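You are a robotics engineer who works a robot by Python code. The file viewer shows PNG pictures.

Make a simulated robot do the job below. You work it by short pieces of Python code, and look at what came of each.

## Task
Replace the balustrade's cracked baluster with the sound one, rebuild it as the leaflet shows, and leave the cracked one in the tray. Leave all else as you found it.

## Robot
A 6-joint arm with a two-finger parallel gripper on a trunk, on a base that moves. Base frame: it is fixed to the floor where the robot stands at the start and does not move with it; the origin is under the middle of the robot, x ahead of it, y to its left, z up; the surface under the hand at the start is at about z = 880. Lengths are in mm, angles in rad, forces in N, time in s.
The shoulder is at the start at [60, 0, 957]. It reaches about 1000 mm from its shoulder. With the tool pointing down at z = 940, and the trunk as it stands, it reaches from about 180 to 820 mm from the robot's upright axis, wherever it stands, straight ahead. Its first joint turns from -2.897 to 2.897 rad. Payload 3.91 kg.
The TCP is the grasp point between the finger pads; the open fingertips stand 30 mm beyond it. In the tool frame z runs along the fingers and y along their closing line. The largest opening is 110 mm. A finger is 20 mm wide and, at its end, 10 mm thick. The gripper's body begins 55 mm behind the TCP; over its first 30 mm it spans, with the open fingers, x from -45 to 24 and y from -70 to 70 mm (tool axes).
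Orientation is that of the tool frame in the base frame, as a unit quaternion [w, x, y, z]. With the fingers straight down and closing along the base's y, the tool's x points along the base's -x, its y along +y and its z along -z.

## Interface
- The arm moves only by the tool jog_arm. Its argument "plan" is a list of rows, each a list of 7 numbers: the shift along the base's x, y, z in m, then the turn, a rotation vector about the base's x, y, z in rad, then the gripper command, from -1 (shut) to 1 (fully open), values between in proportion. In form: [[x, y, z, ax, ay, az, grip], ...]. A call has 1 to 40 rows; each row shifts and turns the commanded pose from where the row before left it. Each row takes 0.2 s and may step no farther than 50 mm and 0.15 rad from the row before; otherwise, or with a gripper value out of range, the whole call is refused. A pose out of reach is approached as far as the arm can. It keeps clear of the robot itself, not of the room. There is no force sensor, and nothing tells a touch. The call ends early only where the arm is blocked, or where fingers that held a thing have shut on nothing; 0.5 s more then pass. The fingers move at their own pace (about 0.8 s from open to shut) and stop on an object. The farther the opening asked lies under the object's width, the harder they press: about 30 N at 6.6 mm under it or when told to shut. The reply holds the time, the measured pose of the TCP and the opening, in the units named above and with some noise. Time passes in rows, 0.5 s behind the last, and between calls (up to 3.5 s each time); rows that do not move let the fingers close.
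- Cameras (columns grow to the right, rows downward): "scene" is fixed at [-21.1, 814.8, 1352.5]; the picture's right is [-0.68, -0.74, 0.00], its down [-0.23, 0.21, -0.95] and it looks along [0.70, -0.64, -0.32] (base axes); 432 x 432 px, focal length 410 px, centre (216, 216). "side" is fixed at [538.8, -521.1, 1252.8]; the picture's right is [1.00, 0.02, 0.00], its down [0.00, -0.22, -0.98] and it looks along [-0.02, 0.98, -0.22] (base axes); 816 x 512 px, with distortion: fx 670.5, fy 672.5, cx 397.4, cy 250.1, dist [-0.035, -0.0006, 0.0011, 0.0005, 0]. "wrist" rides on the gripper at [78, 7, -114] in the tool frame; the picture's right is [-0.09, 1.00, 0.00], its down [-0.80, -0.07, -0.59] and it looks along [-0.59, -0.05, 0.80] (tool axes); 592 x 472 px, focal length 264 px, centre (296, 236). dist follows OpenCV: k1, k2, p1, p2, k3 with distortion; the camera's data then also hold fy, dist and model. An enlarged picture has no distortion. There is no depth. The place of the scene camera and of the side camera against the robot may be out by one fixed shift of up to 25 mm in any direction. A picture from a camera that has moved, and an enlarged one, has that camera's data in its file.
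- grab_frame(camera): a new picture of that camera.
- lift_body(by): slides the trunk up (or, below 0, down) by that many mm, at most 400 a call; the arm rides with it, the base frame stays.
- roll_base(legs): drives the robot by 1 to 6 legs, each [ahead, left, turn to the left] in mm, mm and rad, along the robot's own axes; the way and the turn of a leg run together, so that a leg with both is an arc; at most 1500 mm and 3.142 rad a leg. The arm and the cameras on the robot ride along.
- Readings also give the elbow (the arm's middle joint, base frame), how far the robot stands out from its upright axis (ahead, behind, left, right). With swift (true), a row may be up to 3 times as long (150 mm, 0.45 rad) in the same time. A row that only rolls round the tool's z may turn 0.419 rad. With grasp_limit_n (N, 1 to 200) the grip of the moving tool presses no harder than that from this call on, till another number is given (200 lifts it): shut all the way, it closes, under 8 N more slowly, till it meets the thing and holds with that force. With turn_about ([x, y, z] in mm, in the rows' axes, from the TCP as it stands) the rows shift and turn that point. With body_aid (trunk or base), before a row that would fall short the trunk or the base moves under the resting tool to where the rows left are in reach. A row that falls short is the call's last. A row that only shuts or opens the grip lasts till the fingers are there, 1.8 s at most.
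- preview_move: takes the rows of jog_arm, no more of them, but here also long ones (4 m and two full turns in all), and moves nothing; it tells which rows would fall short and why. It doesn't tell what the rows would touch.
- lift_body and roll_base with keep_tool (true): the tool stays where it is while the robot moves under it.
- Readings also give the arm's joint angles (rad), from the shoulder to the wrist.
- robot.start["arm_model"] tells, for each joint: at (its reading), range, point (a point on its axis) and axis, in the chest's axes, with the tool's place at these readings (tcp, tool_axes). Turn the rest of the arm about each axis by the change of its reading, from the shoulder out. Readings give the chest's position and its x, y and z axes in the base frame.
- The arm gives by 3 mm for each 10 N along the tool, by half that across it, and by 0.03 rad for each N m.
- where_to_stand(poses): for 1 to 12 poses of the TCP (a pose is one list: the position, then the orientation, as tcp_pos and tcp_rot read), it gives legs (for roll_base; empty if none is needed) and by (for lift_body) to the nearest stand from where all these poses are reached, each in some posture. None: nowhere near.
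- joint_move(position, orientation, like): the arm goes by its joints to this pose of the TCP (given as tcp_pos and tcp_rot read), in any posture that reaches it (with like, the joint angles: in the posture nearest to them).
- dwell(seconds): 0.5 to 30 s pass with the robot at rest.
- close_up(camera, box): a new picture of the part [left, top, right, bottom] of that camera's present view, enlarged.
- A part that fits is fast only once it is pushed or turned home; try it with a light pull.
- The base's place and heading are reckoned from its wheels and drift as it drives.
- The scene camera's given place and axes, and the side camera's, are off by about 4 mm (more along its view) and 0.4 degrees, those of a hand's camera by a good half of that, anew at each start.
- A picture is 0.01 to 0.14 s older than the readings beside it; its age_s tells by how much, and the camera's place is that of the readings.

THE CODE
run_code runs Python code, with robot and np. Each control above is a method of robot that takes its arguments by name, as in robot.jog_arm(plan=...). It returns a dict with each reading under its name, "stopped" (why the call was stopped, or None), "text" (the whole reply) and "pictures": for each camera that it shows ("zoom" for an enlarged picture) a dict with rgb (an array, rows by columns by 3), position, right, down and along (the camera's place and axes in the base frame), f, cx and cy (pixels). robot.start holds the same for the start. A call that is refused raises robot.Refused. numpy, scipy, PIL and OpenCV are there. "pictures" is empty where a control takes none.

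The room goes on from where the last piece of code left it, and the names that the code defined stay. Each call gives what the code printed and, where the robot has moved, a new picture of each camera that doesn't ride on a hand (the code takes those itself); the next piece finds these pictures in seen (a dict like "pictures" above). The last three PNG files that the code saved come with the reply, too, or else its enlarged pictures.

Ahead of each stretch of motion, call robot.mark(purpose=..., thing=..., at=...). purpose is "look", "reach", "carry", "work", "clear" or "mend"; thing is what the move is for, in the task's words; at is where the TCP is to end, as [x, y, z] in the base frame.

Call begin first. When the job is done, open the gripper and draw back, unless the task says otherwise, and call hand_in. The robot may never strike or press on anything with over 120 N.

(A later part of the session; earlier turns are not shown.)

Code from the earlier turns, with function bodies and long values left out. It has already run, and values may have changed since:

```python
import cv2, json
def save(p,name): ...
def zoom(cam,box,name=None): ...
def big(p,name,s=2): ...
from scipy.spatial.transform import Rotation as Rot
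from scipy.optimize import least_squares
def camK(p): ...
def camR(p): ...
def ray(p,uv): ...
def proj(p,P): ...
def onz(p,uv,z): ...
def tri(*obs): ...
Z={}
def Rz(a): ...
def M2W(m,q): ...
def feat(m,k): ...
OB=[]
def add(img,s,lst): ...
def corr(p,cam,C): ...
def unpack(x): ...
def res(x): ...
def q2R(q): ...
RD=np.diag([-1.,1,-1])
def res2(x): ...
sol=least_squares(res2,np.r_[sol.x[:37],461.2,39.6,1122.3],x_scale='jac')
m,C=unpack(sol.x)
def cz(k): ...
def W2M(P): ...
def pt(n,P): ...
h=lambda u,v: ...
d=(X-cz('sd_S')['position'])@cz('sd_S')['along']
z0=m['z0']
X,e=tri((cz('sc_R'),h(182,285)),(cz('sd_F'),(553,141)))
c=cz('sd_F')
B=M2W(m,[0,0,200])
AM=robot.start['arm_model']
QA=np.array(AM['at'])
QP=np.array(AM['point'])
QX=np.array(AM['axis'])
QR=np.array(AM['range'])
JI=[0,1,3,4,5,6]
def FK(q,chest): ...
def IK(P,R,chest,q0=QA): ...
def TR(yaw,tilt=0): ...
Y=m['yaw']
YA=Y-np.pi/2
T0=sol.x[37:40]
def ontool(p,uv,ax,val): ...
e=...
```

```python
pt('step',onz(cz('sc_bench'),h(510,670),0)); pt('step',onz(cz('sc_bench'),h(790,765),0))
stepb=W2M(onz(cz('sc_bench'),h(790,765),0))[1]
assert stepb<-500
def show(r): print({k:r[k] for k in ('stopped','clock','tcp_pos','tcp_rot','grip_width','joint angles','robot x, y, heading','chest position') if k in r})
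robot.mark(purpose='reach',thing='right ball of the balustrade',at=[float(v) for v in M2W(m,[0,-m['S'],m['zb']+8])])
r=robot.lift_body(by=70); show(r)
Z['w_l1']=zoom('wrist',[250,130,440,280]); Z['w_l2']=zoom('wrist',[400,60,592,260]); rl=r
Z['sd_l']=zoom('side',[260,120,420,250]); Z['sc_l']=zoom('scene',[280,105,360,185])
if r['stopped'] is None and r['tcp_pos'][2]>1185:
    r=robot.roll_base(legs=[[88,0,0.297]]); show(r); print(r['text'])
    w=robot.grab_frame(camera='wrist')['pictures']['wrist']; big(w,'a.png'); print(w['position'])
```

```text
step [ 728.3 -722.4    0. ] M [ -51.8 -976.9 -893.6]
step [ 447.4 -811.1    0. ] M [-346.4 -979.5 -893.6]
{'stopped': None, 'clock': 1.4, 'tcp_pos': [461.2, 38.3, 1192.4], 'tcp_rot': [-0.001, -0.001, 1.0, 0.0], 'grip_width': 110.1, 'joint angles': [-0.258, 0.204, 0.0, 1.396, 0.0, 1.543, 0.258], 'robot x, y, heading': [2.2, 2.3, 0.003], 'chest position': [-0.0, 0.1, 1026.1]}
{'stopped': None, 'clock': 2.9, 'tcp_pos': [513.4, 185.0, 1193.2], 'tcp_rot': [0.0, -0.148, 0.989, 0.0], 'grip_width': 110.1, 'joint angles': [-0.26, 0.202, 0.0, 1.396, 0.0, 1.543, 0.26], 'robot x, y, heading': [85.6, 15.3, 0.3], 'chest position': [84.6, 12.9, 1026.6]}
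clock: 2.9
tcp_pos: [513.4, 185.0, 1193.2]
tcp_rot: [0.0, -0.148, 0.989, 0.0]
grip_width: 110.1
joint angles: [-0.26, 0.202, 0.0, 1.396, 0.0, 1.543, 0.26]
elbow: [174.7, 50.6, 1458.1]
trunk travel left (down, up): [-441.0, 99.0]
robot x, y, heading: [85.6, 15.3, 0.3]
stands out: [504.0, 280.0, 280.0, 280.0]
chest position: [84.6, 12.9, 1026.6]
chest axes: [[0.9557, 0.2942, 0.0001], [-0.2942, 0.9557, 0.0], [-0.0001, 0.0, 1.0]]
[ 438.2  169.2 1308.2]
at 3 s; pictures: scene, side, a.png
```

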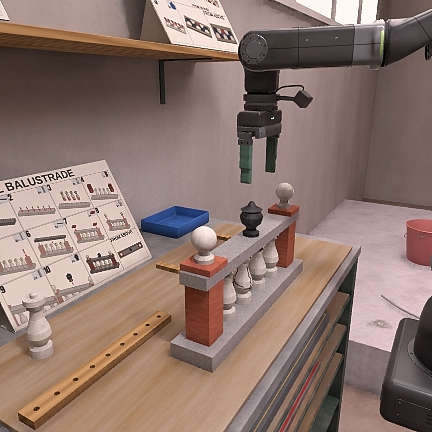

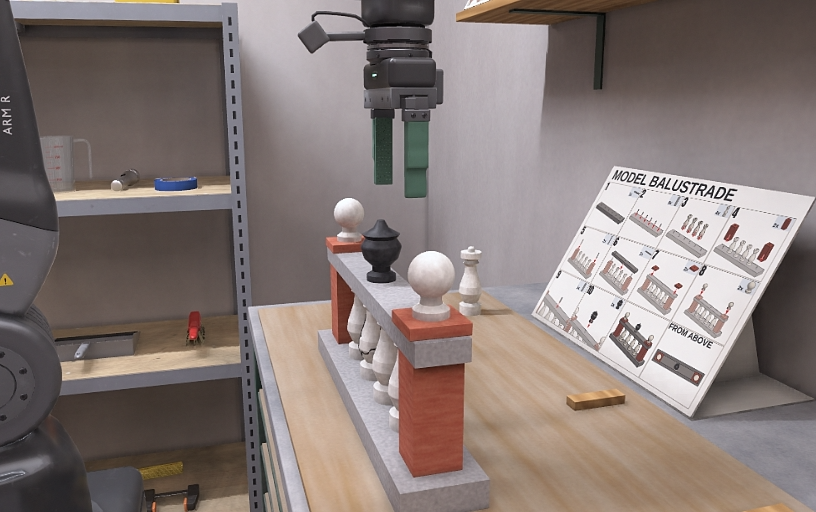

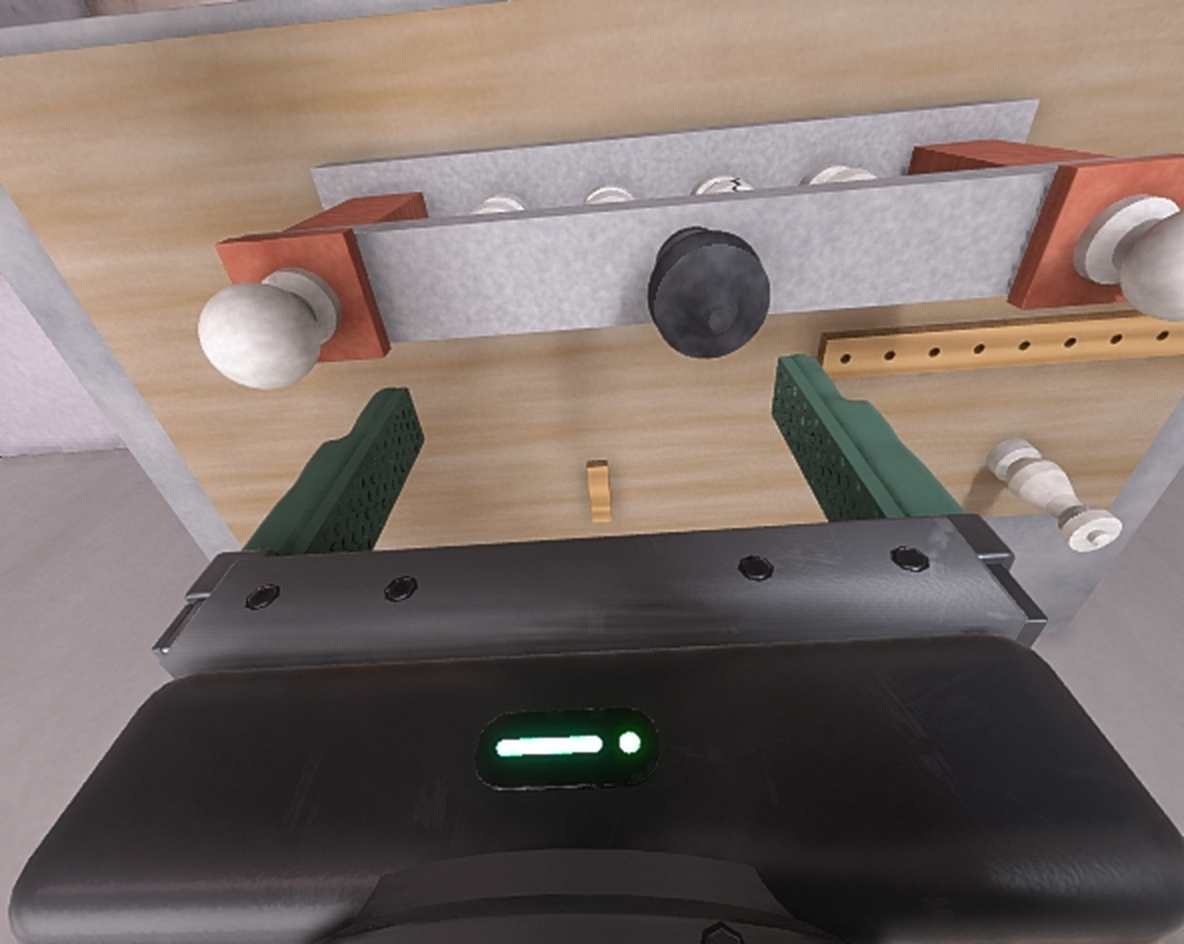

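```python
from scipy.ndimage import map_coordinates, gaussian_filter
r1=r
Z['w1_full']=w
Z['w1_R']=zoom('wrist',[85,70,245,200]); Z['w1_L']=zoom('wrist',[432,35,592,165]); Z['w1_M']=zoom('wrist',[230,50,440,190]); Z['w1_S']=zoom('wrist',[480,208,580,288])
Z['sd1_L']=zoom('side',[285,190,421,275]); Z['sd1_Lb']=zoom('side',[280,270,440,370]); Z['sd1_F']=zoom('side',[320,100,480,205]); Z['sc1_F']=zoom('scene',[220,110,300,190])
# boxes in the model frame: (centre a,b, z0,z1, half a, half b, yaw)
def box_edges(bx,step=4.,trim=2.):
    ca,cb,za,zb_,ha,hb,yw=bx[:7]; R=Rz(yw) if np.isscalar(yw) else Rot.from_rotvec(yw).as_matrix(); c=np.array([ca,cb,(za+zb_)/2]); H=np.array([ha,hb,(zb_-za)/2]); return c,R,H
def unit_edges(H,step=4.,trim=2.):
    U=[];D=[];N1=[];N2=[]
    for ax in range(3):
        o=[i for i in range(3) if i!=ax]
        for s1 in(-1,1):
            for s2 in(-1,1):
                n=max(2,int(2*(H[ax]-trim)/step))
                for t in np.linspace(-1+trim/H[ax],1-trim/H[ax],n):
                    u=np.zeros(3);u[ax]=t;u[o[0]]=s1;u[o[1]]=s2;U.append(u);D.append(np.eye(3)[ax]);N1.append(np.eye(3)[o[0]]*s1);N2.append(np.eye(3)[o[1]]*s2)
    return map(np.array,(U,D,N1,N2))
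def hits(o,P,bx,grow=1.0):
    c,R,H=box_edges(bx); H=H+np.array([grow,grow,-0.3]); oo=(o-c)@R; d=(P-o)@R; d[np.abs(d)<1e-9]=1e-9
    t1=(-H-oo)/d;t2=(H-oo)/d; tn=np.minimum(t1,t2).max(1); tf=np.maximum(t1,t2).min(1); return (tn<tf)&(tn<0.9995)&(tf>0)
def camM(p,mm=None):
    mm=mm or m; q=dict(p); R=Rz(mm['yaw']); q['position']=(p['position']-np.array([mm['x0'],mm['y0'],mm['z0']]))@R
    for k in('right','down','along'): q[k]=p[k]@R
    return q
def find_edge(p,uv,n,rng,minc=3.):
    if 'sm' not in p: p['sm']=gaussian_filter(p['rgb'].astype(float),(0.8,0.8,0))
    im=p['sm']; s=np.arange(-rng-1,rng+1.01,0.25); t=np.c_[-n[:,1],n[:,0]]; prof=0
    for k in(-2,-1,0,1,2):
        xy=uv[:,None,:]+n[:,None,:]*s[None,:,None]+k*t[:,None,:]-0.5
        prof=prof+np.stack([map_coordinates(im[...,c],[xy[...,1],xy[...,0]],order=1,mode='nearest') for c in range(3)],-1)/5
    g=np.linalg.norm(prof[:,4:]-prof[:,:-4],axis=2); sc=s[2:-2]
    i=np.argmax(g*np.exp(-0.5*(sc/(1.2*rng))**2),1); ok=(i>1)&(i<len(sc)-2); i=np.clip(i,2,len(sc)-3); a=np.arange(len(i))
    g0,gm,gp=g[a,i],g[a,i-2],g[a,i+2]; off=sc[i]+np.clip(0.25*(gm-gp)/np.minimum(gm-2*g0+gp,-1e-6),-.5,.5)
    Hh,W=im.shape[:2]; ok&=(g0>minc)&(uv[:,0]>rng+3)&(uv[:,0]<W-rng-3)&(uv[:,1]>rng+3)&(uv[:,1]<Hh-rng-3)
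    return uv+n*off[:,None],ok
GM=np.zeros((472,592),np.uint8)
cv2.fillPoly(GM,[np.array([(0,472),(0,440),(70,320),(105,270),(185,188),(210,188),(217,220),(193,268),(408,256),(381,208),(385,172),(410,172),(485,252),(530,310),(592,400),(592,472)])],1)
def wmask(p,uv):
    x=np.clip(((uv[:,0]-p['cx'])/p['f']*264+296).astype(int),0,591); y=np.clip(((uv[:,1]-p['cy'])/p['f']*264+236).astype(int),0,471); return GM[y,x]>0
def match_box(img,cm,bx,occ,rng,wrist=False,step=4.):
    c,R,H=box_edges(bx); U,D,N1,N2=unit_edges(H,step); P=c+(U*H)@R.T; o=cm['position']; v=o-P; v/=np.linalg.norm(v,axis=1)[:,None]
    f1=((N1@R.T)*v).sum(1); f2=((N2@R.T)*v).sum(1); vis=((f1>0)|(f2>0))&(np.abs(f1)>.08)&(np.abs(f2)>.08)&((P-o)@cm['along']>30)
    for b in occ: vis&=~hits(o,P,b)
    uv=proj(cm,P); Hh,W=img['rgb'].shape[:2]; vis&=(uv[:,0]>0)&(uv[:,0]<W)&(uv[:,1]>0)&(uv[:,1]<Hh)
    if wrist: vis&=~wmask(cm,uv)
    if vis.sum()==0: return None
    U,P,D,uv=U[vis],P[vis],D[vis]@R.T,uv[vis]; t=proj(cm,P+D*.5)-uv; t/=np.linalg.norm(t,axis=1)[:,None]; n=np.c_[-t[:,1],t[:,0]]
    e,ok=find_edge(img,uv,n,rng); return (U[ok],e[ok],n[ok]) if ok.any() else None
def box_res(cm,bx,mt):
    c,R,H=box_edges(bx); return ((proj(cm,c+(mt[0]*H)@R.T)-mt[1])*mt[2]).sum(1)
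def boxes(mm,o=np.zeros(15)):
    return dict(base=(0,0,0,mm['BH'],mm['BW'],mm['BL'],0.),rail=(o[0],o[1],mm['zr0'],mm['zr1'],mm['RW'],mm['RL'],o[2]),
      postL=(o[3],mm['S']+o[4],mm['BH'],mm['zr0'],mm['PW'],mm['PW'],o[5]),postR=(o[6],-mm['S']+o[7],mm['BH'],mm['zr0'],mm['PW'],mm['PW'],o[8]),
      capL=(o[9],mm['S']+o[10],mm['zr1'],mm['zc'],mm['CW'],mm['CW'],o[11]),capR=(o[12],-mm['S']+o[13],mm['zr1'],mm['zc'],mm['CW'],mm['CW'],o[14]))
ROUND={f'bal{i}':(0,b,29,139,19,19,0.) for i,b in enumerate((-107.3,-35.8,35.8,107.3))}; ROUND.update(ballL=(0,179,172,232,20,20,0.),ballR=(0,-179,172,232,20,20,0.),urn=(0,0,161,228,22,22,0.))
IM0=['sc_L','sc_R','sc_Lb','sc_Rb','sd_R','sd_Rb','sd1_L','sd1_Lb','w_R','w_M','w_l1','w_l2','w1_R','w1_L','w1_M']
def getcam(k,x):
    mm,CC=unpack(x); c=corr(Z[k],k[:2] if k[0]=='s' else 'w',CC)
    if k.startswith('w1'):
        d=x[55:61]; R=Rot.from_rotvec(d[3:]).as_matrix(); c['position']=c['position']+d[:3]
        for a in('right','down','along'): c[a]=R@c[a]
    if k.startswith('w_l'):
        d=x[61:67]; R=Rot.from_rotvec(d[3:]).as_matrix(); c['position']=c['position']+d[:3]
        for a in('right','down','along'): c[a]=R@c[a]
    return camM(c,mm)
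x=np.r_[sol.x,np.zeros(27)]
for rng in (9,5,3,2):
    mm,_=unpack(x); B=boxes(mm,x[40:55]); MT=[]
    for k in IM0:
        cm=getcam(k,x)
        for n,bx in B.items():
            mt=match_box(Z[k],cm,bx,[b for nn,b in {**B,**ROUND}.items() if nn!=n],rng if k[0]=='w' else min(rng,4),k[0]=='w')
            if mt: MT.append((k,n,mt))
    def res3(x):
        mm,CC=unpack(x); B=boxes(mm,x[40:55]); cms={k:getcam(k,x) for k in IM0}
        e=np.concatenate([box_res(cms[k],B[n],mt) for k,n,mt in MT]); e=np.sign(e)*np.sqrt(np.log1p((e/.6)**2))*.6/1.0
        r2=res2(x[:40]); r2[:len(OB)*2]*=np.repeat([1 if k[0]=='ball' else .05 for _,k,_ in OB],2)
        return np.r_[e,r2,x[40:55]/np.tile([.4,.4,.02],5),x[55:61]/[3,3,.5,.001,.001,.004],x[61:67]/[.5,.5,.5,.001,.001,.001]]
    s3=least_squares(res3,x,x_scale='jac',max_nfev=15); x=s3.x; ne=sum(len(t[2][0]) for t in MT); print(rng,ne,np.median(np.abs(s3.fun[:ne])))
m,C=unpack(x); XB=x.copy()
print({k:round(float(v),3) for k,v in m.items()})
for k,v in C.items(): print(k,v[:3],v[3:]*1000)
print(x[40:55].reshape(5,3)*[1,1,1000],x[55:67].reshape(4,3)*[[1],[1000],[1],[1000]],x[37:40])
def overlay(k,cm,B,name,s=2,pts=None):
    im=cv2.resize((Z[k] if isinstance(k,str) else k)['rgb'],None,fx=s,fy=s,interpolation=cv2.INTER_CUBIC)
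    for bx in B:
        c,R,H=box_edges(bx); U,*_=unit_edges(H,2.,0.1); P=c+(U*H)@R.T; P=P[(P-cm['position'])@cm['along']>20]
        for u in proj(cm,P)*s:
            if abs(u).max()<5000: cv2.circle(im,(int(u[0]),int(u[1])),1,(0,255,0),-1)
    if pts is not None:
        for u in proj(cm,pts)*s:
            if abs(u).max()<5000: cv2.circle(im,(int(u[0]),int(u[1])),1,(0,200,255),-1)
    save(im,name)
B=boxes(m,x[40:55]); overlay('w1_R',getcam('w1_R',x),B.values(),'a.png'); big(Z['sd1_F'],'b.png',1); big(Z['sc1_F'],'c.png')
```

```text
9 3062 0.16274893833364706
5 3107 0.1719874570327934
3 3114 0.17547747804310063
2 3105 0.14626750413345938
{'x0': 492.321, 'y0': 227.074, 'z0': 893.457, 'yaw': 0.296, 'BL': 223.987, 'BW': 42.182, 'BH': 29.276, 'S': 179.407, 'PW': 23.736, 'zr0': 139.599, 'zr1': 161.308, 'RL': 214.701, 'RW': 25.85, 'CW': 28.684, 'zc': 172.423, 'zb': 211.004}
shift [-9.8  -3.37 -4.59] []
sc [1.13 3.69 8.57] [11.83  5.46  0.6 ]
sd [-0.99 -4.76  2.82] [ 2.85 -2.41  4.06]
w [ 0.59 -0.45 -0.3 ] [ 1.26 -2.31 -2.82]
[[-0.11 -0.07 -0.01]
 [ 0.14 -0.02 -1.01]
 [ 0.11  0.16 -3.78]
 [ 0.13 -0.1  -1.31]
 [ 0.11  0.17 -0.39]] [[-2.43 -0.52 -0.41]
 [ 0.41 -0.65  3.57]
 [ 0.21  0.29 -0.5 ]
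 [-0.7  -0.83  0.07]] [ 461.54   38.66 1123.02]
at 3 s; pictures: a.png, b.png, c.png
```

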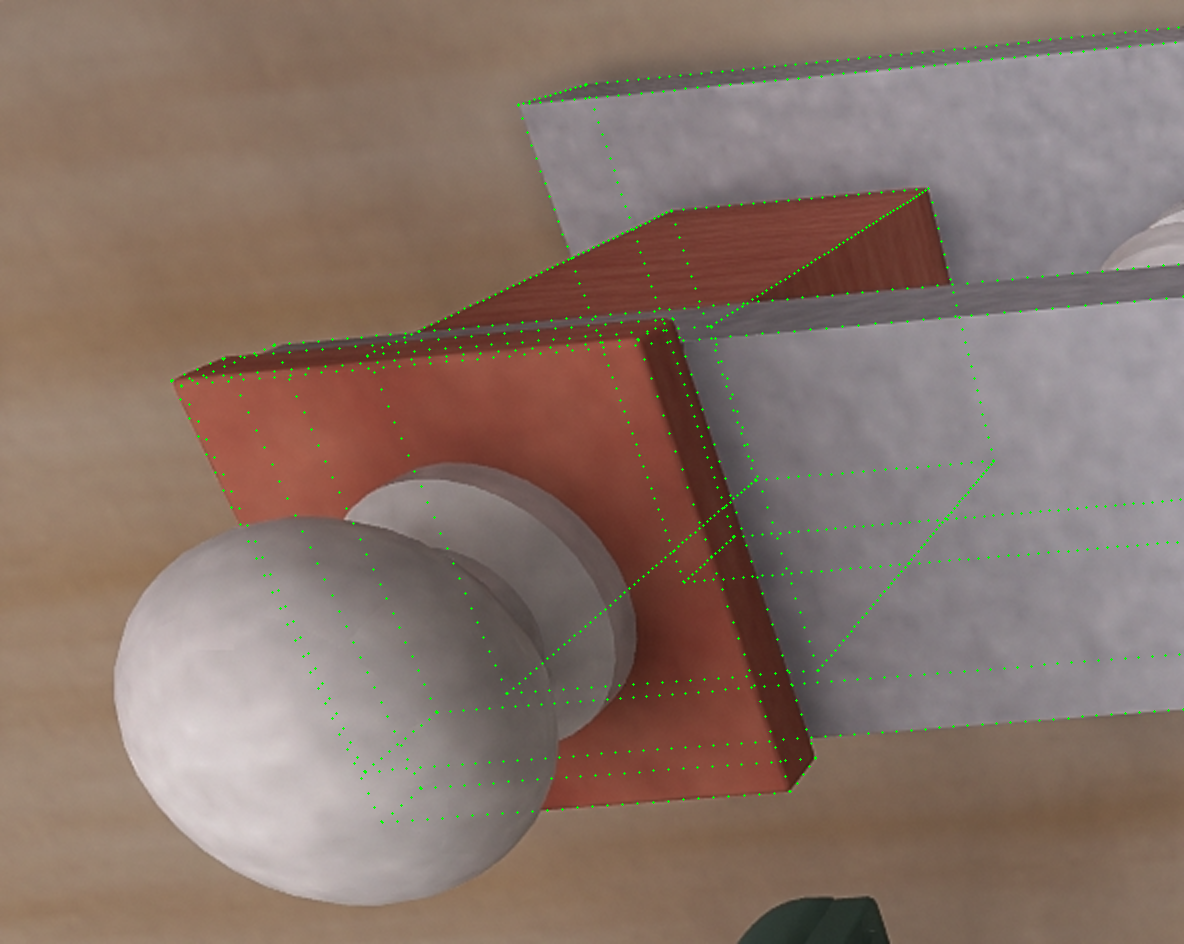

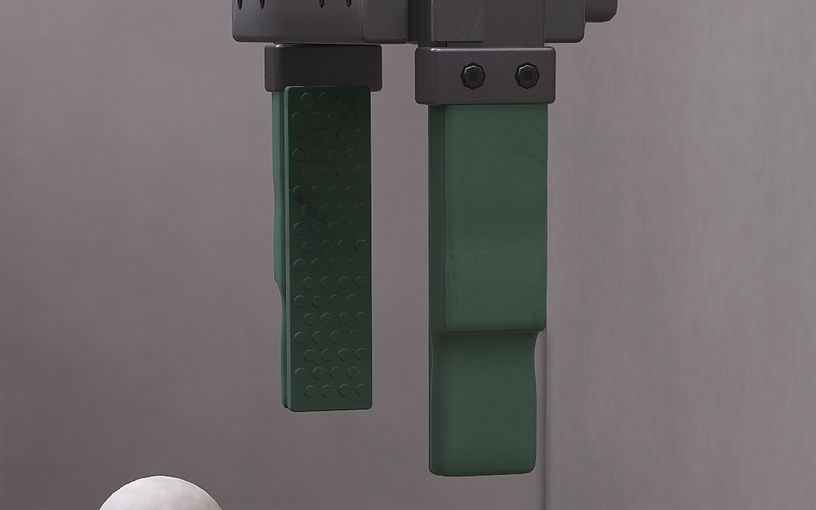

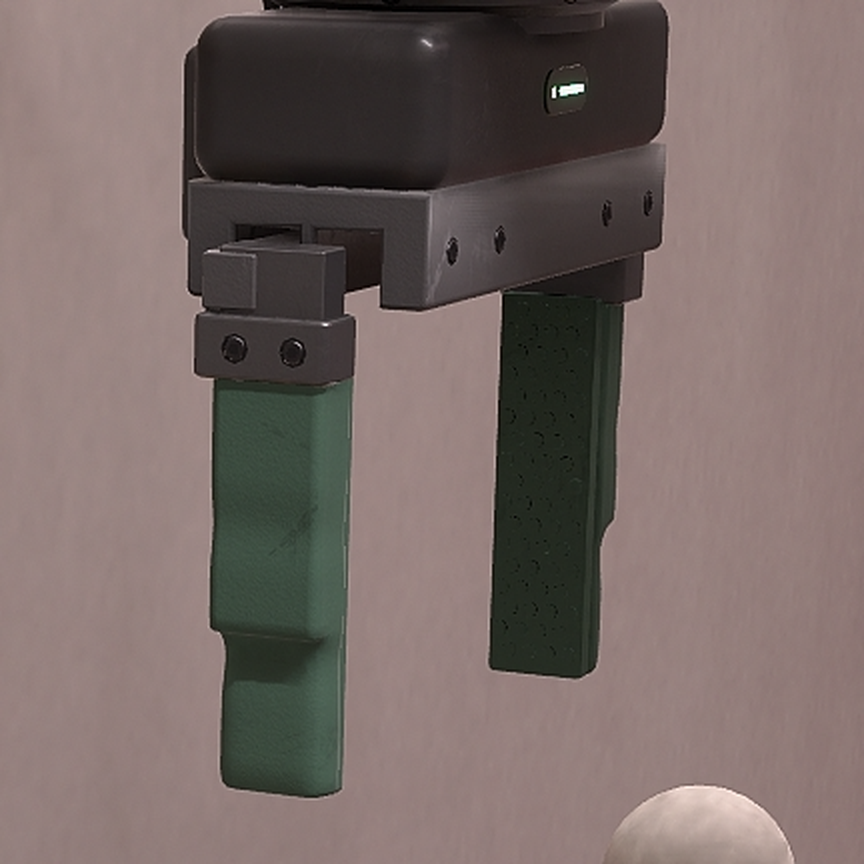

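```python
c0=corr(Z['w_full'],'w',C); T0=XB[37:40]
CT_p=RD.T@(c0['position']-T0); CT_R=RD.T@camR(c0).T     # camera in the tool frame
B0=boxes(m,XB[40:55])
def fixcam(p,cam): return camM(corr(p,{'scene':'sc','side':'sd'}[cam],C))
def wcam(p,P,R):
    q={k:v for k,v in p.items() if k in('f','cx','cy')}; q['position']=P+R@CT_p; q['right'],q['down'],q['along']=(R@CT_R).T; return q
cm=getcam('w1_M',XB); R1=camR(cm).T@CT_R.T; P1=cm['position']-R1@CT_p
def rv(R,Rn): return Rot.from_matrix(R@Rn.T).as_rotvec()
print('tool in model',P1,rv(R1,TR(0))*1000)
print(proj(fixcam(Z['sd1_F'],'side'),[P1+R1@[10,55,30],P1+R1@[-10,55,30]]),'(289,411),(372,409)')
print(2*proj(fixcam(Z['sc1_F'],'scene'),[P1+R1@[-10,-55,30],P1+R1@[10,-55,30],P1+R1@[10,55,30]]),'(488,669),(580,680),(343,793)')
YO=m['yaw']-XB[60]; RO=Rz(YO); OO=np.array([513.9,184.7,1193.6])-RO@P1      # model frame -> robot's reckoned frame
def toO(P): return OO+RO@np.array(P,float)
def rd(r): return RO.T@(np.array(r['tcp_pos'])-OO), RO.T@q2R(r['tcp_rot'])
print(rd(r1)[0],rv(rd(r1)[1],TR(0))*1000)
cmd=dict(P=P1.copy(),R=TR(0.0025+.0036),g=110.)
print(rv(R1,cmd['R'])*1000)
def gc(wd): return float(np.clip(wd/55.-1,-1,1))
def path(wps,v=170.,vr=0.65,acc=450.,blend=35.,vend=None):
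    """wps: list of (P,R or None,grip mm or None[,speed]); a rounded path from the commanded pose"""
    Ps=[cmd['P']];Rs=[cmd['R']];gs=[cmd['g']];vs=[]
    for w_ in wps:
        Ps.append(np.array(w_[0],float));Rs.append(Rs[-1] if w_[1] is None else w_[1]);gs.append(gs[-1] if w_[2] is None else w_[2]);vs.append(w_[3] if len(w_)>3 else v)
    Ps=np.array(Ps); L=np.maximum(np.linalg.norm(np.diff(Ps,axis=0),axis=1),[100*np.linalg.norm(rv(Rs[i+1],Rs[i]))+1e-3 for i in range(len(wps))]); S=np.r_[0,np.cumsum(L)]
    s=np.linspace(0,S[-1],2000); P=np.stack([np.interp(s,S,Ps[:,i]) for i in range(3)],1)
    for i in range(1,len(S)-1):
        b=min(blend,L[i-1]*.48,L[i]*.48); k=np.abs(s-S[i])<b; t=((s[k]-S[i]+b)/(2*b))[:,None]
        A=Ps[i]+(Ps[i-1]-Ps[i])*b/L[i-1];Cc=Ps[i]+(Ps[i+1]-Ps[i])*b/L[i]; P[k]=(1-t)**2*A+2*t*(1-t)*Ps[i]+t*t*Cc
    seg=np.clip(np.searchsorted(S,s,side='right')-1,0,len(L)-1)
    vm=np.array([min(vs[i],vr*L[i]/max(1e-6,np.linalg.norm(rv(Rs[i+1],Rs[i])))) for i in range(len(L))])[seg].astype(float); ds=s[1]
    vm[0]=vm[-1]=0
    for i in range(1,len(s)): vm[i]=min(vm[i],np.sqrt(vm[i-1]**2+2*acc*ds))
    for i in range(len(s)-2,-1,-1): vm[i]=min(vm[i],np.sqrt(vm[i+1]**2+2*acc*.6*ds))
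    T=np.r_[0,np.cumsum(2*ds/(vm[1:]+vm[:-1]))]; n=max(1,int(np.ceil(T[-1]/.2))); sk=np.interp(np.arange(1,n+1)*T[-1]/n,T,s)
    out=[]
    for u in sk:
        i=min(np.searchsorted(S,u,side='right')-1,len(L)-1); f=(u-S[i])/L[i]
        out.append((np.array([np.interp(u,s,P[:,j]) for j in range(3)]),Rot.from_rotvec(f*rv(Rs[i+1],Rs[i])).as_matrix()@Rs[i],gs[i+1]))
    return out
def rows_of(ps):
    rows=[];P,R=cmd['P'],cmd['R']
    for p,r_,g in ps: rows.append([*map(float,RO@(p-P)/1000),*map(float,RO@rv(r_,R)),gc(g)]);P,R=p,r_
    return rows
LOG=[]
def run(ps,**kw):
    global last
    r=robot.jog_arm(plan=rows_of(ps),**kw); last=r; cmd.update(P=ps[-1][0].copy(),R=ps[-1][1],g=ps[-1][2]); P,R=rd(r); LOG.append((dict(cmd),P,R))
    print(f"t={r['clock']} rows={len(ps)} stopped={r['stopped']} cmd={cmd['P']} read-cmd={P-cmd['P']} rot={rv(R,cmd['R'])*1000} grip={r['grip_width']} chest z={r['chest position'][2]}")
    if r['stopped']: print(r['text']); raise RuntimeError('stopped')
    return r
def go(wps,kw={},**k): return run(path(wps,**k),**kw)
def grip(g,**kw): return run([(cmd['P'],cmd['R'],g)],**kw)
def mark(p,t,at): robot.mark(purpose=p,thing=t,at=[float(v) for v in toO(at)])
last=r1
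RA=TR(-np.pi/2); S_=m['S']
ps=path([([0,-S_,290],RA,70),([0,-S_,266],None,None)]); print(np.array(rows_of(ps))*[1000,1000,1000,1,1,1,1]); print(robot.preview_move(plan=rows_of(ps))['text'])
```

```text
tool in model [  7.   -45.76 300.27] [-0.6  -1.41  6.15]
[[289.41 408.81]
 [372.   405.56]] (289,411),(372,409)
[[488.64 666.94]
 [582.37 677.32]
 [346.19 787.5 ]] (488,669),(580,680),(343,793)
[  6.61 -45.32 299.87] [0.   0.   4.18]
[-0.6  -1.42  0.05]
[[  1.62  -6.62  -0.52   0.     0.    -0.08   0.27]
 [  2.57 -10.49  -0.83   0.     0.    -0.13   0.27]
 [  2.57 -10.49  -0.83   0.     0.    -0.13   0.27]
 [  2.57 -10.49  -0.83   0.     0.    -0.13   0.27]
 [  2.57 -10.49  -0.83   0.     0.    -0.13   0.27]
 [  2.57 -10.49  -0.83   0.     0.    -0.13   0.27]
 [  2.57 -10.49  -0.83   0.     0.    -0.13   0.27]
 [  2.57 -10.49  -0.83   0.     0.    -0.13   0.27]
 [  2.57 -10.49  -0.83   0.     0.    -0.13   0.27]
 [  2.57 -10.49  -0.83   0.     0.    -0.13   0.27]
 [  2.57 -10.49  -0.83   0.     0.    -0.13   0.27]
 [  2.56 -10.43  -0.9    0.     0.    -0.13   0.27]
 [  1.7   -6.91  -5.41   0.     0.    -0.1    0.27]
 [  0.28  -1.13 -13.98   0.     0.     0.     0.27]
 [  0.     0.    -5.17   0.     0.     0.     0.27]]
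every row is in reach
at 3 s; pictures: scene, side
```

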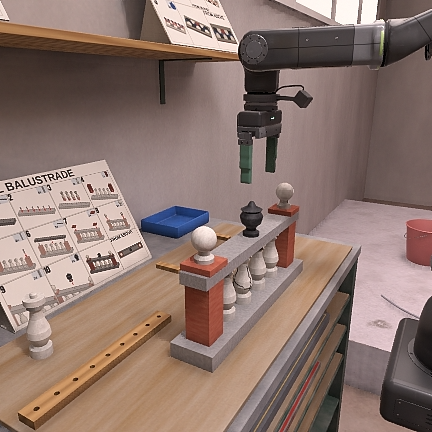

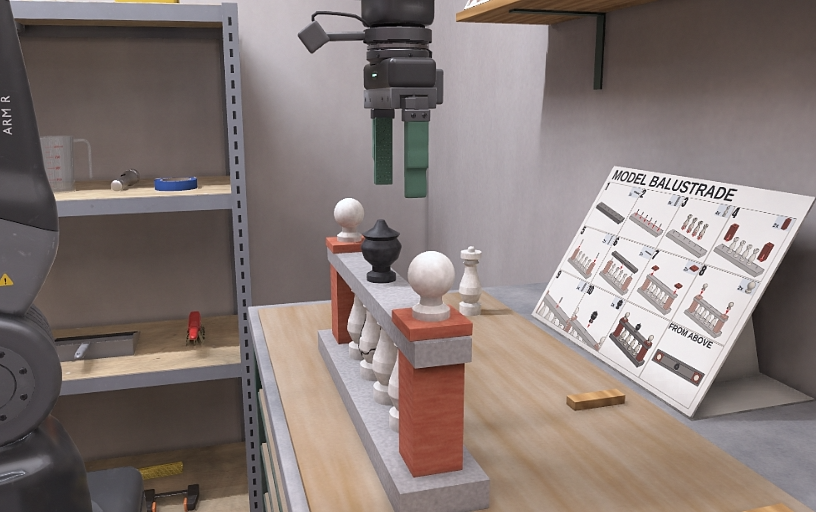

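```python
def wbox(P,R,pts,mar=8,minw=100):
    cm=wcam(dict(f=264.,cx=296.,cy=236.),P,R); return fitbox(cm,pts,592,472,mar,minw)
def fitbox(cm,pts,W,H,mar,minw):
    uv=proj(cm,np.array(pts,float)); lo=np.maximum(uv.min(0)-mar,0); hi=np.minimum(uv.max(0)+mar,[W,H]); c=(lo+hi)/2
    w_=min(W,max(minw,hi[0]-lo[0],(hi[1]-lo[1])*W/H)); h_=w_*H/W; c=np.clip(c,[w_/2,h_/2],[W-w_/2,H-h_/2])
    return [int(round(c[0]-w_/2)),int(round(c[1]-h_/2)),int(round(c[0]+w_/2)),int(round(c[1]+h_/2))]
def cube(c,hs): return np.array(c,float)+np.array([[i,j,k] for i in(-1,1) for j in(-1,1) for k in(-1,1)])*hs
def fzoom(cam,c,hs):
    full=fixcam(Z['sc_full' if cam=='scene' else 'sd_full'],cam); W,H,mw=(432,432,72) if cam=='scene' else (816,512,136)
    return fixcam(zoom(cam,fitbox(full,cube(c,hs),W,H,1,mw)),cam)
STATIC=dict(B0); OCC=dict(ROUND)
def locate(extra=[],name=None,use=None,held=False):
    P,R=rd(last); P0,R0=P.copy(),R.copy()
    ims=[robot.grab_frame(camera='wrist')['pictures']['wrist'],zoom('wrist',[125,0,470,275])]
    for rng in (7,4,2):
        MT=[]
        for im in ims:
            cm=wcam(im,P,R); g=last['grip_width']/2
            fing=[(*(P+R@[0,s*(g+8),-12])[:2],(P+R@[0,s*(g+8),-12])[2]-44,(P+R@[0,s*(g+8),-12])[2]+44,11,8,Rot.from_matrix(R).as_rotvec()) for s in(-1,1)]
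            for n,bx in STATIC.items():
                if use and n not in use: continue
                mt=match_box(im,cm,bx,[b for nn,b in {**STATIC,**OCC}.items() if nn!=n]+extra+fing,rng if im['f']>300 else max(2,rng*.6),True,3.)
                if mt: MT.append((im,bx,mt))
        def f(d):
            p=P0+d[:3];r_=Rot.from_rotvec(d[3:]).as_matrix()@R0
            e=np.concatenate([box_res(wcam(im,p,r_),bx,mt) for im,bx,mt in MT]); e=np.sign(e)*np.sqrt(np.log1p((e/.6)**2))*.6
            return np.r_[e,d[:3]/1.,d[3:]/.0015]
        s=least_squares(f,np.r_[P-P0,rv(R,R0)],x_scale=[1,1,1,.003,.003,.003]); P=P0+s.x[:3];R=Rot.from_rotvec(s.x[3:]).as_matrix()@R0
    print('seen TCP',P,'seen-cmd',P-cmd['P'],'rot',rv(R,cmd['R'])*1000,'n',len(s.fun),'med',np.median(np.abs(s.fun)).round(2))
    if name: overlay(ims[1],wcam(ims[1],P,R),STATIC.values(),name)
    return P,R,ims[1]
ZB=219.
mark('reach','right ball',[0,-S_,ZB])
go([([0,-S_,285],RA,70),([0,-S_,ZB],None,None,110)],vr=.7)
P,R,im=locate(name='a.png')
save(fzoom('side',[0,-S_,200],45),'b.png'); big(fzoom('scene',[0,-S_,200],45),'c.png')
```

```text
t=7.1 rows=16 stopped=None cmd=[   0.   -179.41  219.  ] read-cmd=[-1.6   0.88 -0.93] rot=[ 1.61  1.19 -1.91] grip=70.0 chest z=1026.0
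seen TCP [   0.43 -179.25  219.73] seen-cmd [0.43 0.15 0.73] rot [ 2.21 -2.04 -2.28] n 270 med 0.19
at 7 s; pictures: scene, side, a.png, b.png, c.png
```

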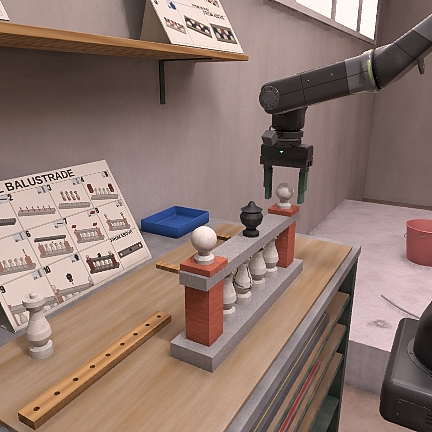

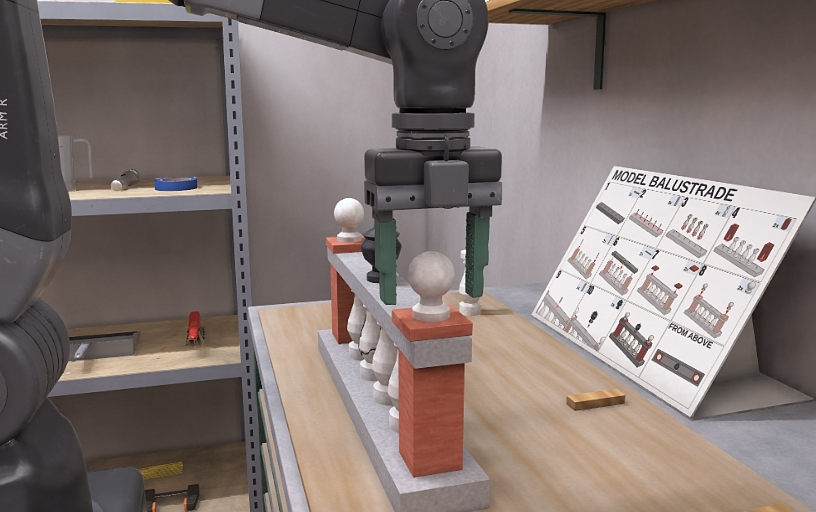

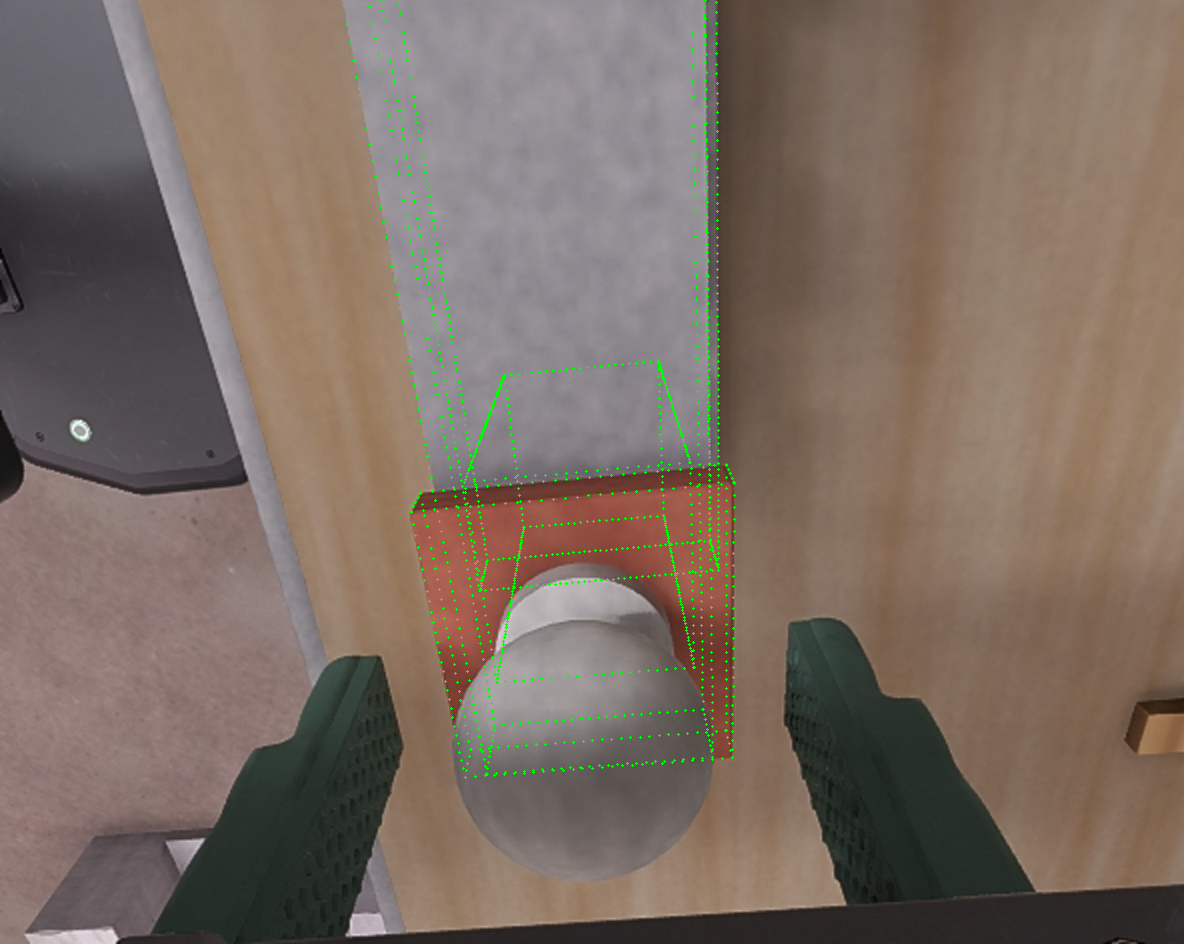

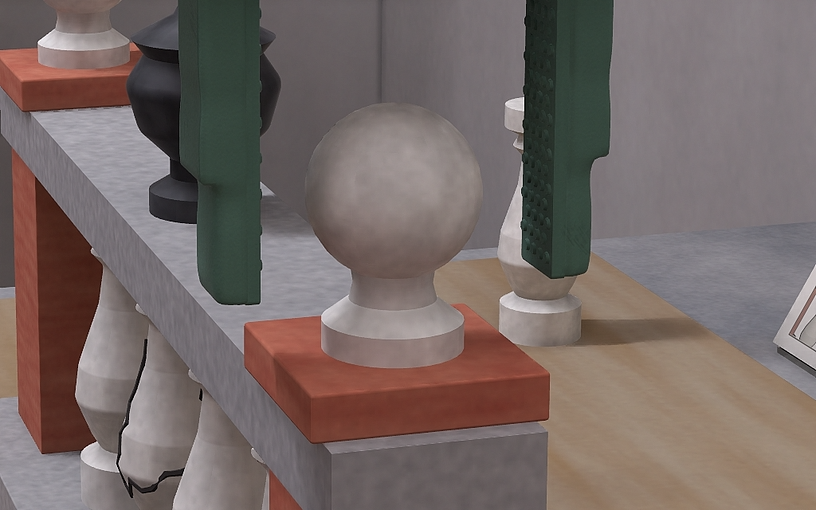

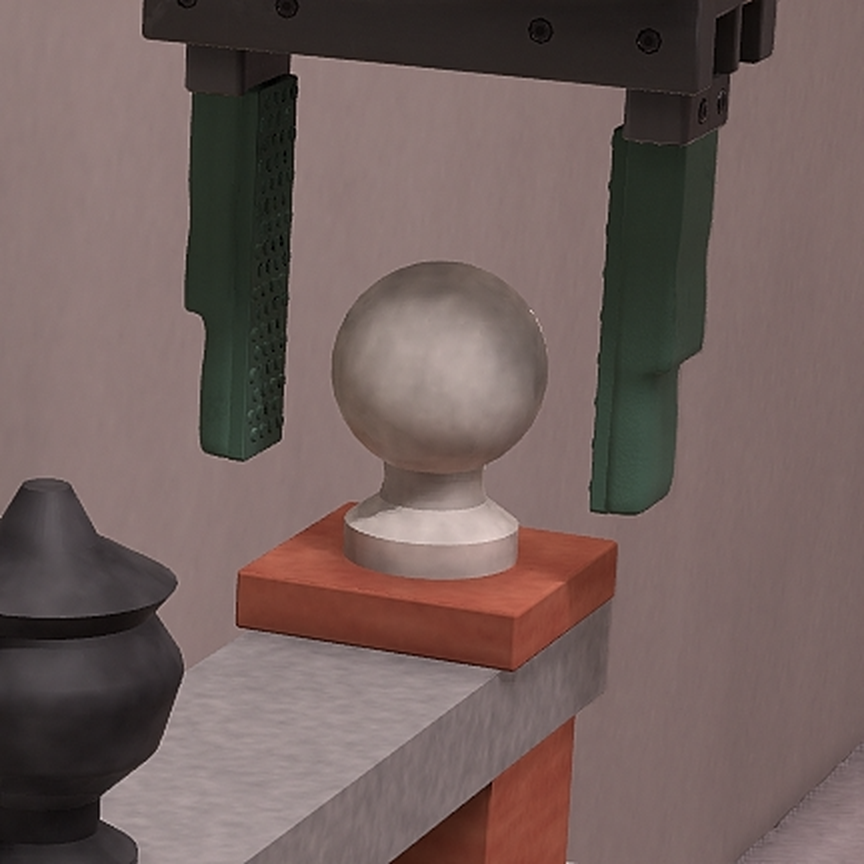

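```python
sd=fzoom('side',[0,-S_,200],45); sc=fzoom('scene',[0,-S_,200],45)
def tcp_from(obs,g):
    f=lambda p: np.concatenate([proj(c,p+cmd['R']@[t[0],t[1]*g/2,30])[0]-uv for c,t,uv in obs]); s=least_squares(f,cmd['P']); print('TCP by fingers',s.x,s.x-cmd['P'],s.fun.round(1)); return s.x
tcp_from([(sd,(-10,1),(553,279)),(sd,(-10,-1),(260,304)),(sc,(10,1),h(244,462)),(sc,(-10,1),h(281,439)),(sc,(10,-1),h(589,511))],70)
REF={'ballR0':(sd,sc,im)}
grip(0)
REF['ballR1']=(fzoom('side',[0,-S_,200],45),fzoom('scene',[0,-S_,200],45),zoom('wrist',[230,150,370,262]))
BR=[0,-365,ZB-m['zc']]
mark('carry','right ball',BR)
go([([0,-S_,ZB+32],None,None,50)])
REF['ballR2']=(fzoom('side',[0,-S_,210],45),fzoom('scene',[0,-S_,210],45),zoom('wrist',[230,150,370,262]))
save(REF['ballR2'][0],'a.png'); big(REF['ballR2'][1],'b.png'); save(np.hstack([REF['ballR1'][2]['rgb'],REF['ballR2'][2]['rgb']]),'c.png')
```

```text
TCP by fingers [   0.7  -179.4   219.44] [0.7  0.01 0.44] [-3.5  0.   3.9 -0.3  1.   0.   2.2  0.1 -1.8  0.2]
t=8.3 rows=1 stopped=None cmd=[   0.   -179.41  219.  ] read-cmd=[-1.22  1.08 -0.63] rot=[ 2.8  -0.41 -1.91] grip=40.7 chest z=1026.1
t=9.4 rows=4 stopped=None cmd=[   0.   -179.41  251.  ] read-cmd=[0.35 0.08 0.27] rot=[ 3.21  2.38 -3.51] grip=40.7 chest z=1026.0
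at 9 s; pictures: scene, side, a.png, b.png, c.png
```

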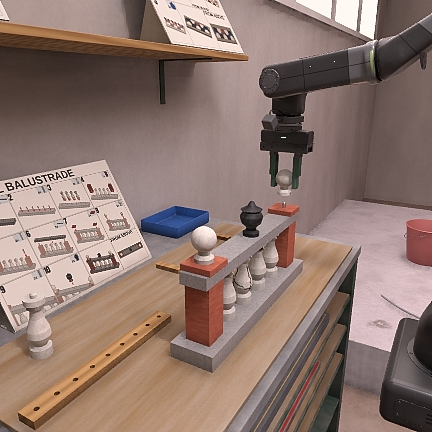

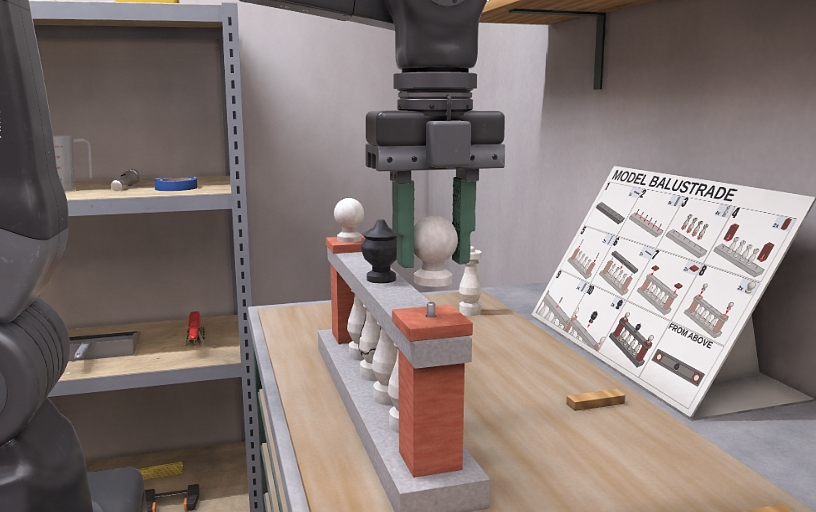

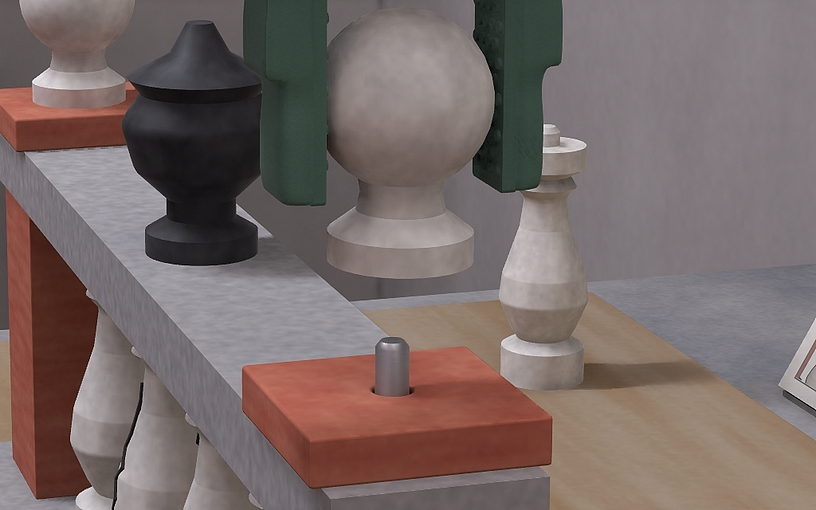

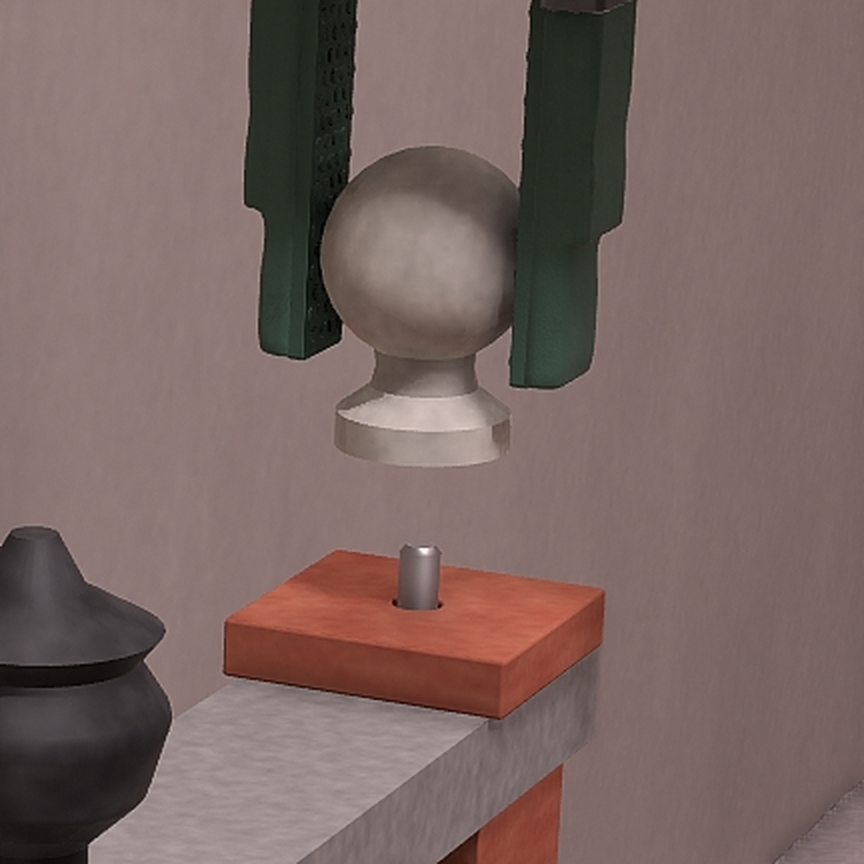

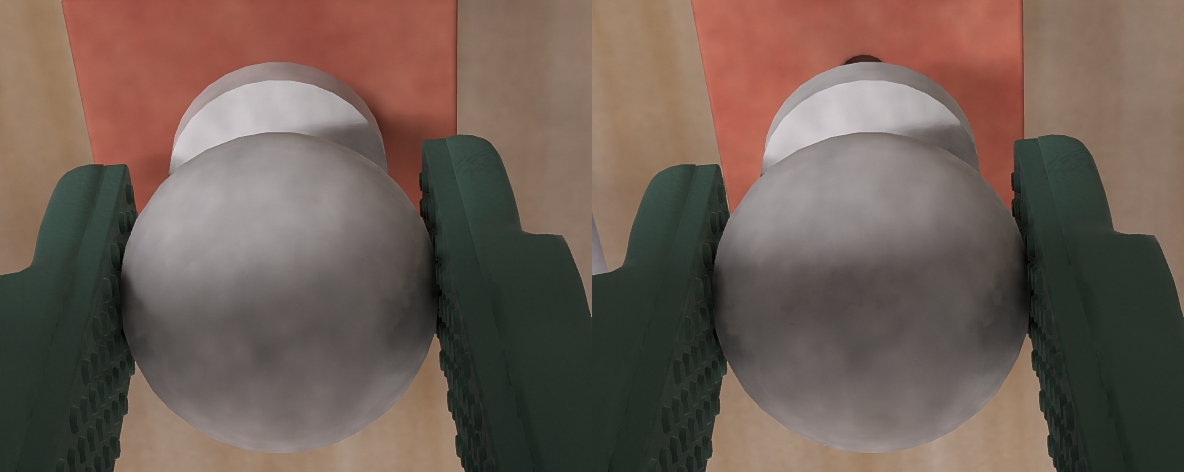

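```python
BR=np.array([125,-210,ZB-m['zc']-0.3])
mark('carry','right ball',BR)
go([([125,-210,251],None,None),(BR+[0,0,14],None,None),(BR,None,None,35)],blend=55)
OCC.pop('ballR')
a=fzoom('side',BR-[0,0,15],45); save(a,'a.png'); REF['ballR3']=zoom('wrist',[230,150,370,262]); save(REF['ballR3'],'b.png')
```

```text
t=12.5 rows=14 stopped=None cmd=[ 125.   -210.     46.28] read-cmd=[-0.03 -1.16 -1.01] rot=[ 3.21  2.38 -3.51] grip=40.7 chest z=1027.8
at 13 s; pictures: scene, side, a.png, b.png
```

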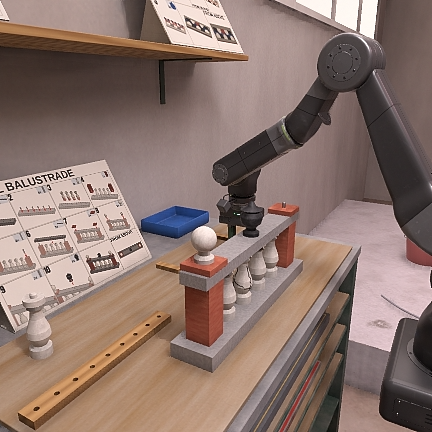

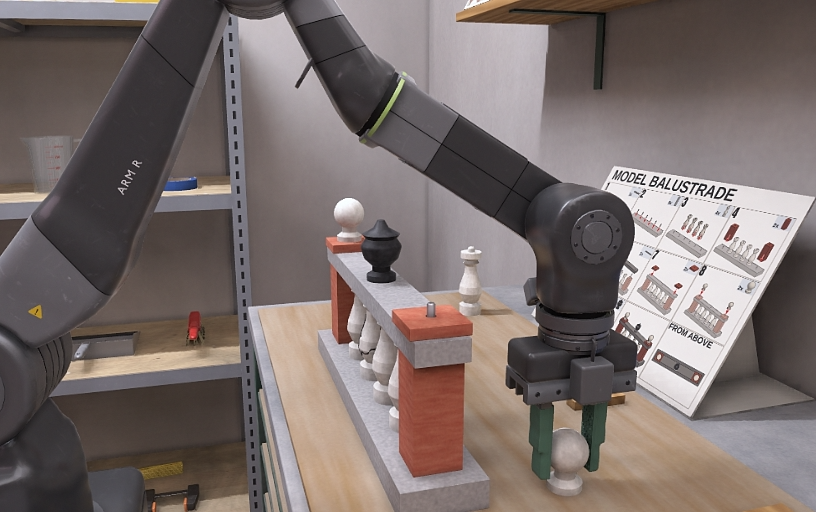

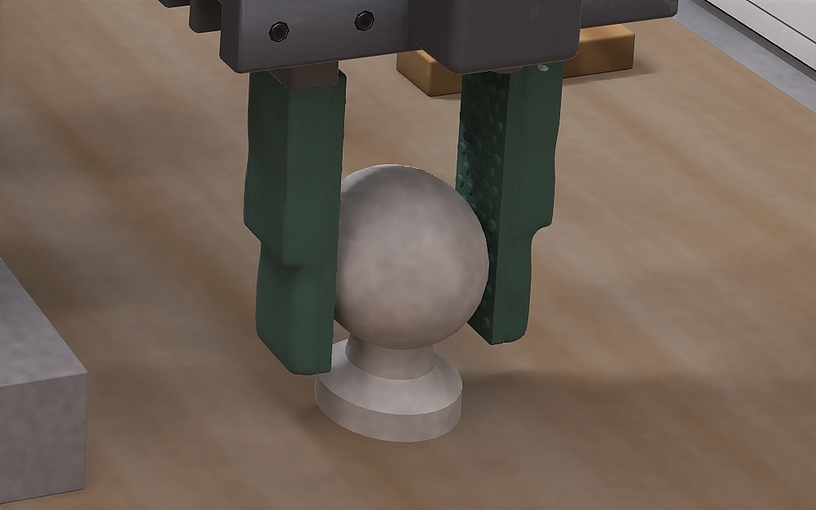

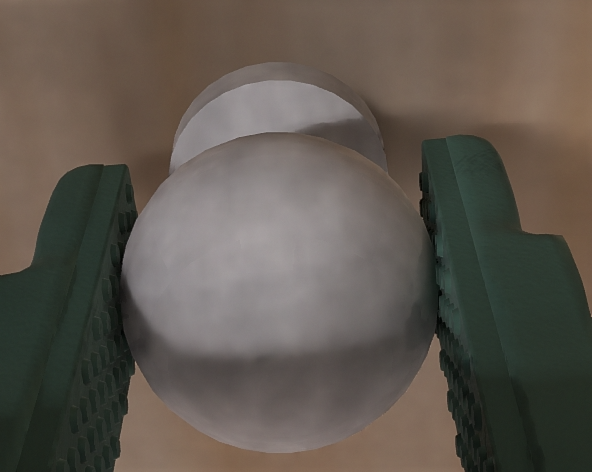

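```python
ZC=193.0
mark('clear','right ball',BR+[0,0,60]); grip(62)
mark('reach','right cap',[0,-S_,ZC])
go([([125,-210,245],None,78),([0,-S_,245],None,None),([0,-S_,ZC],None,None,100)],blend=45)
P,R,im=locate(name='a.png')
sd=fzoom('side',[0,-S_,180],45); sc=fzoom('scene',[0,-S_,180],45); save(sd,'b.png'); big(sc,'c.png')
```

```text
t=13.3 rows=1 stopped=None cmd=[ 125.   -210.     46.28] read-cmd=[ 1.67  0.31 -2.41] rot=[ 3.62  5.18 -3.51] grip=62.6 chest z=1027.9
t=16.7 rows=15 stopped=None cmd=[   0.   -179.41  193.  ] read-cmd=[-0.03  2.29  0.97] rot=[ 3.62  5.18 -3.51] grip=77.6 chest z=1025.6
seen TCP [   1.29 -178.06  194.39] seen-cmd [1.29 1.35 1.39] rot [ 4.48  5.02 -2.79] n 269 med 0.2
at 17 s; pictures: scene, side, a.png, b.png, c.png
```

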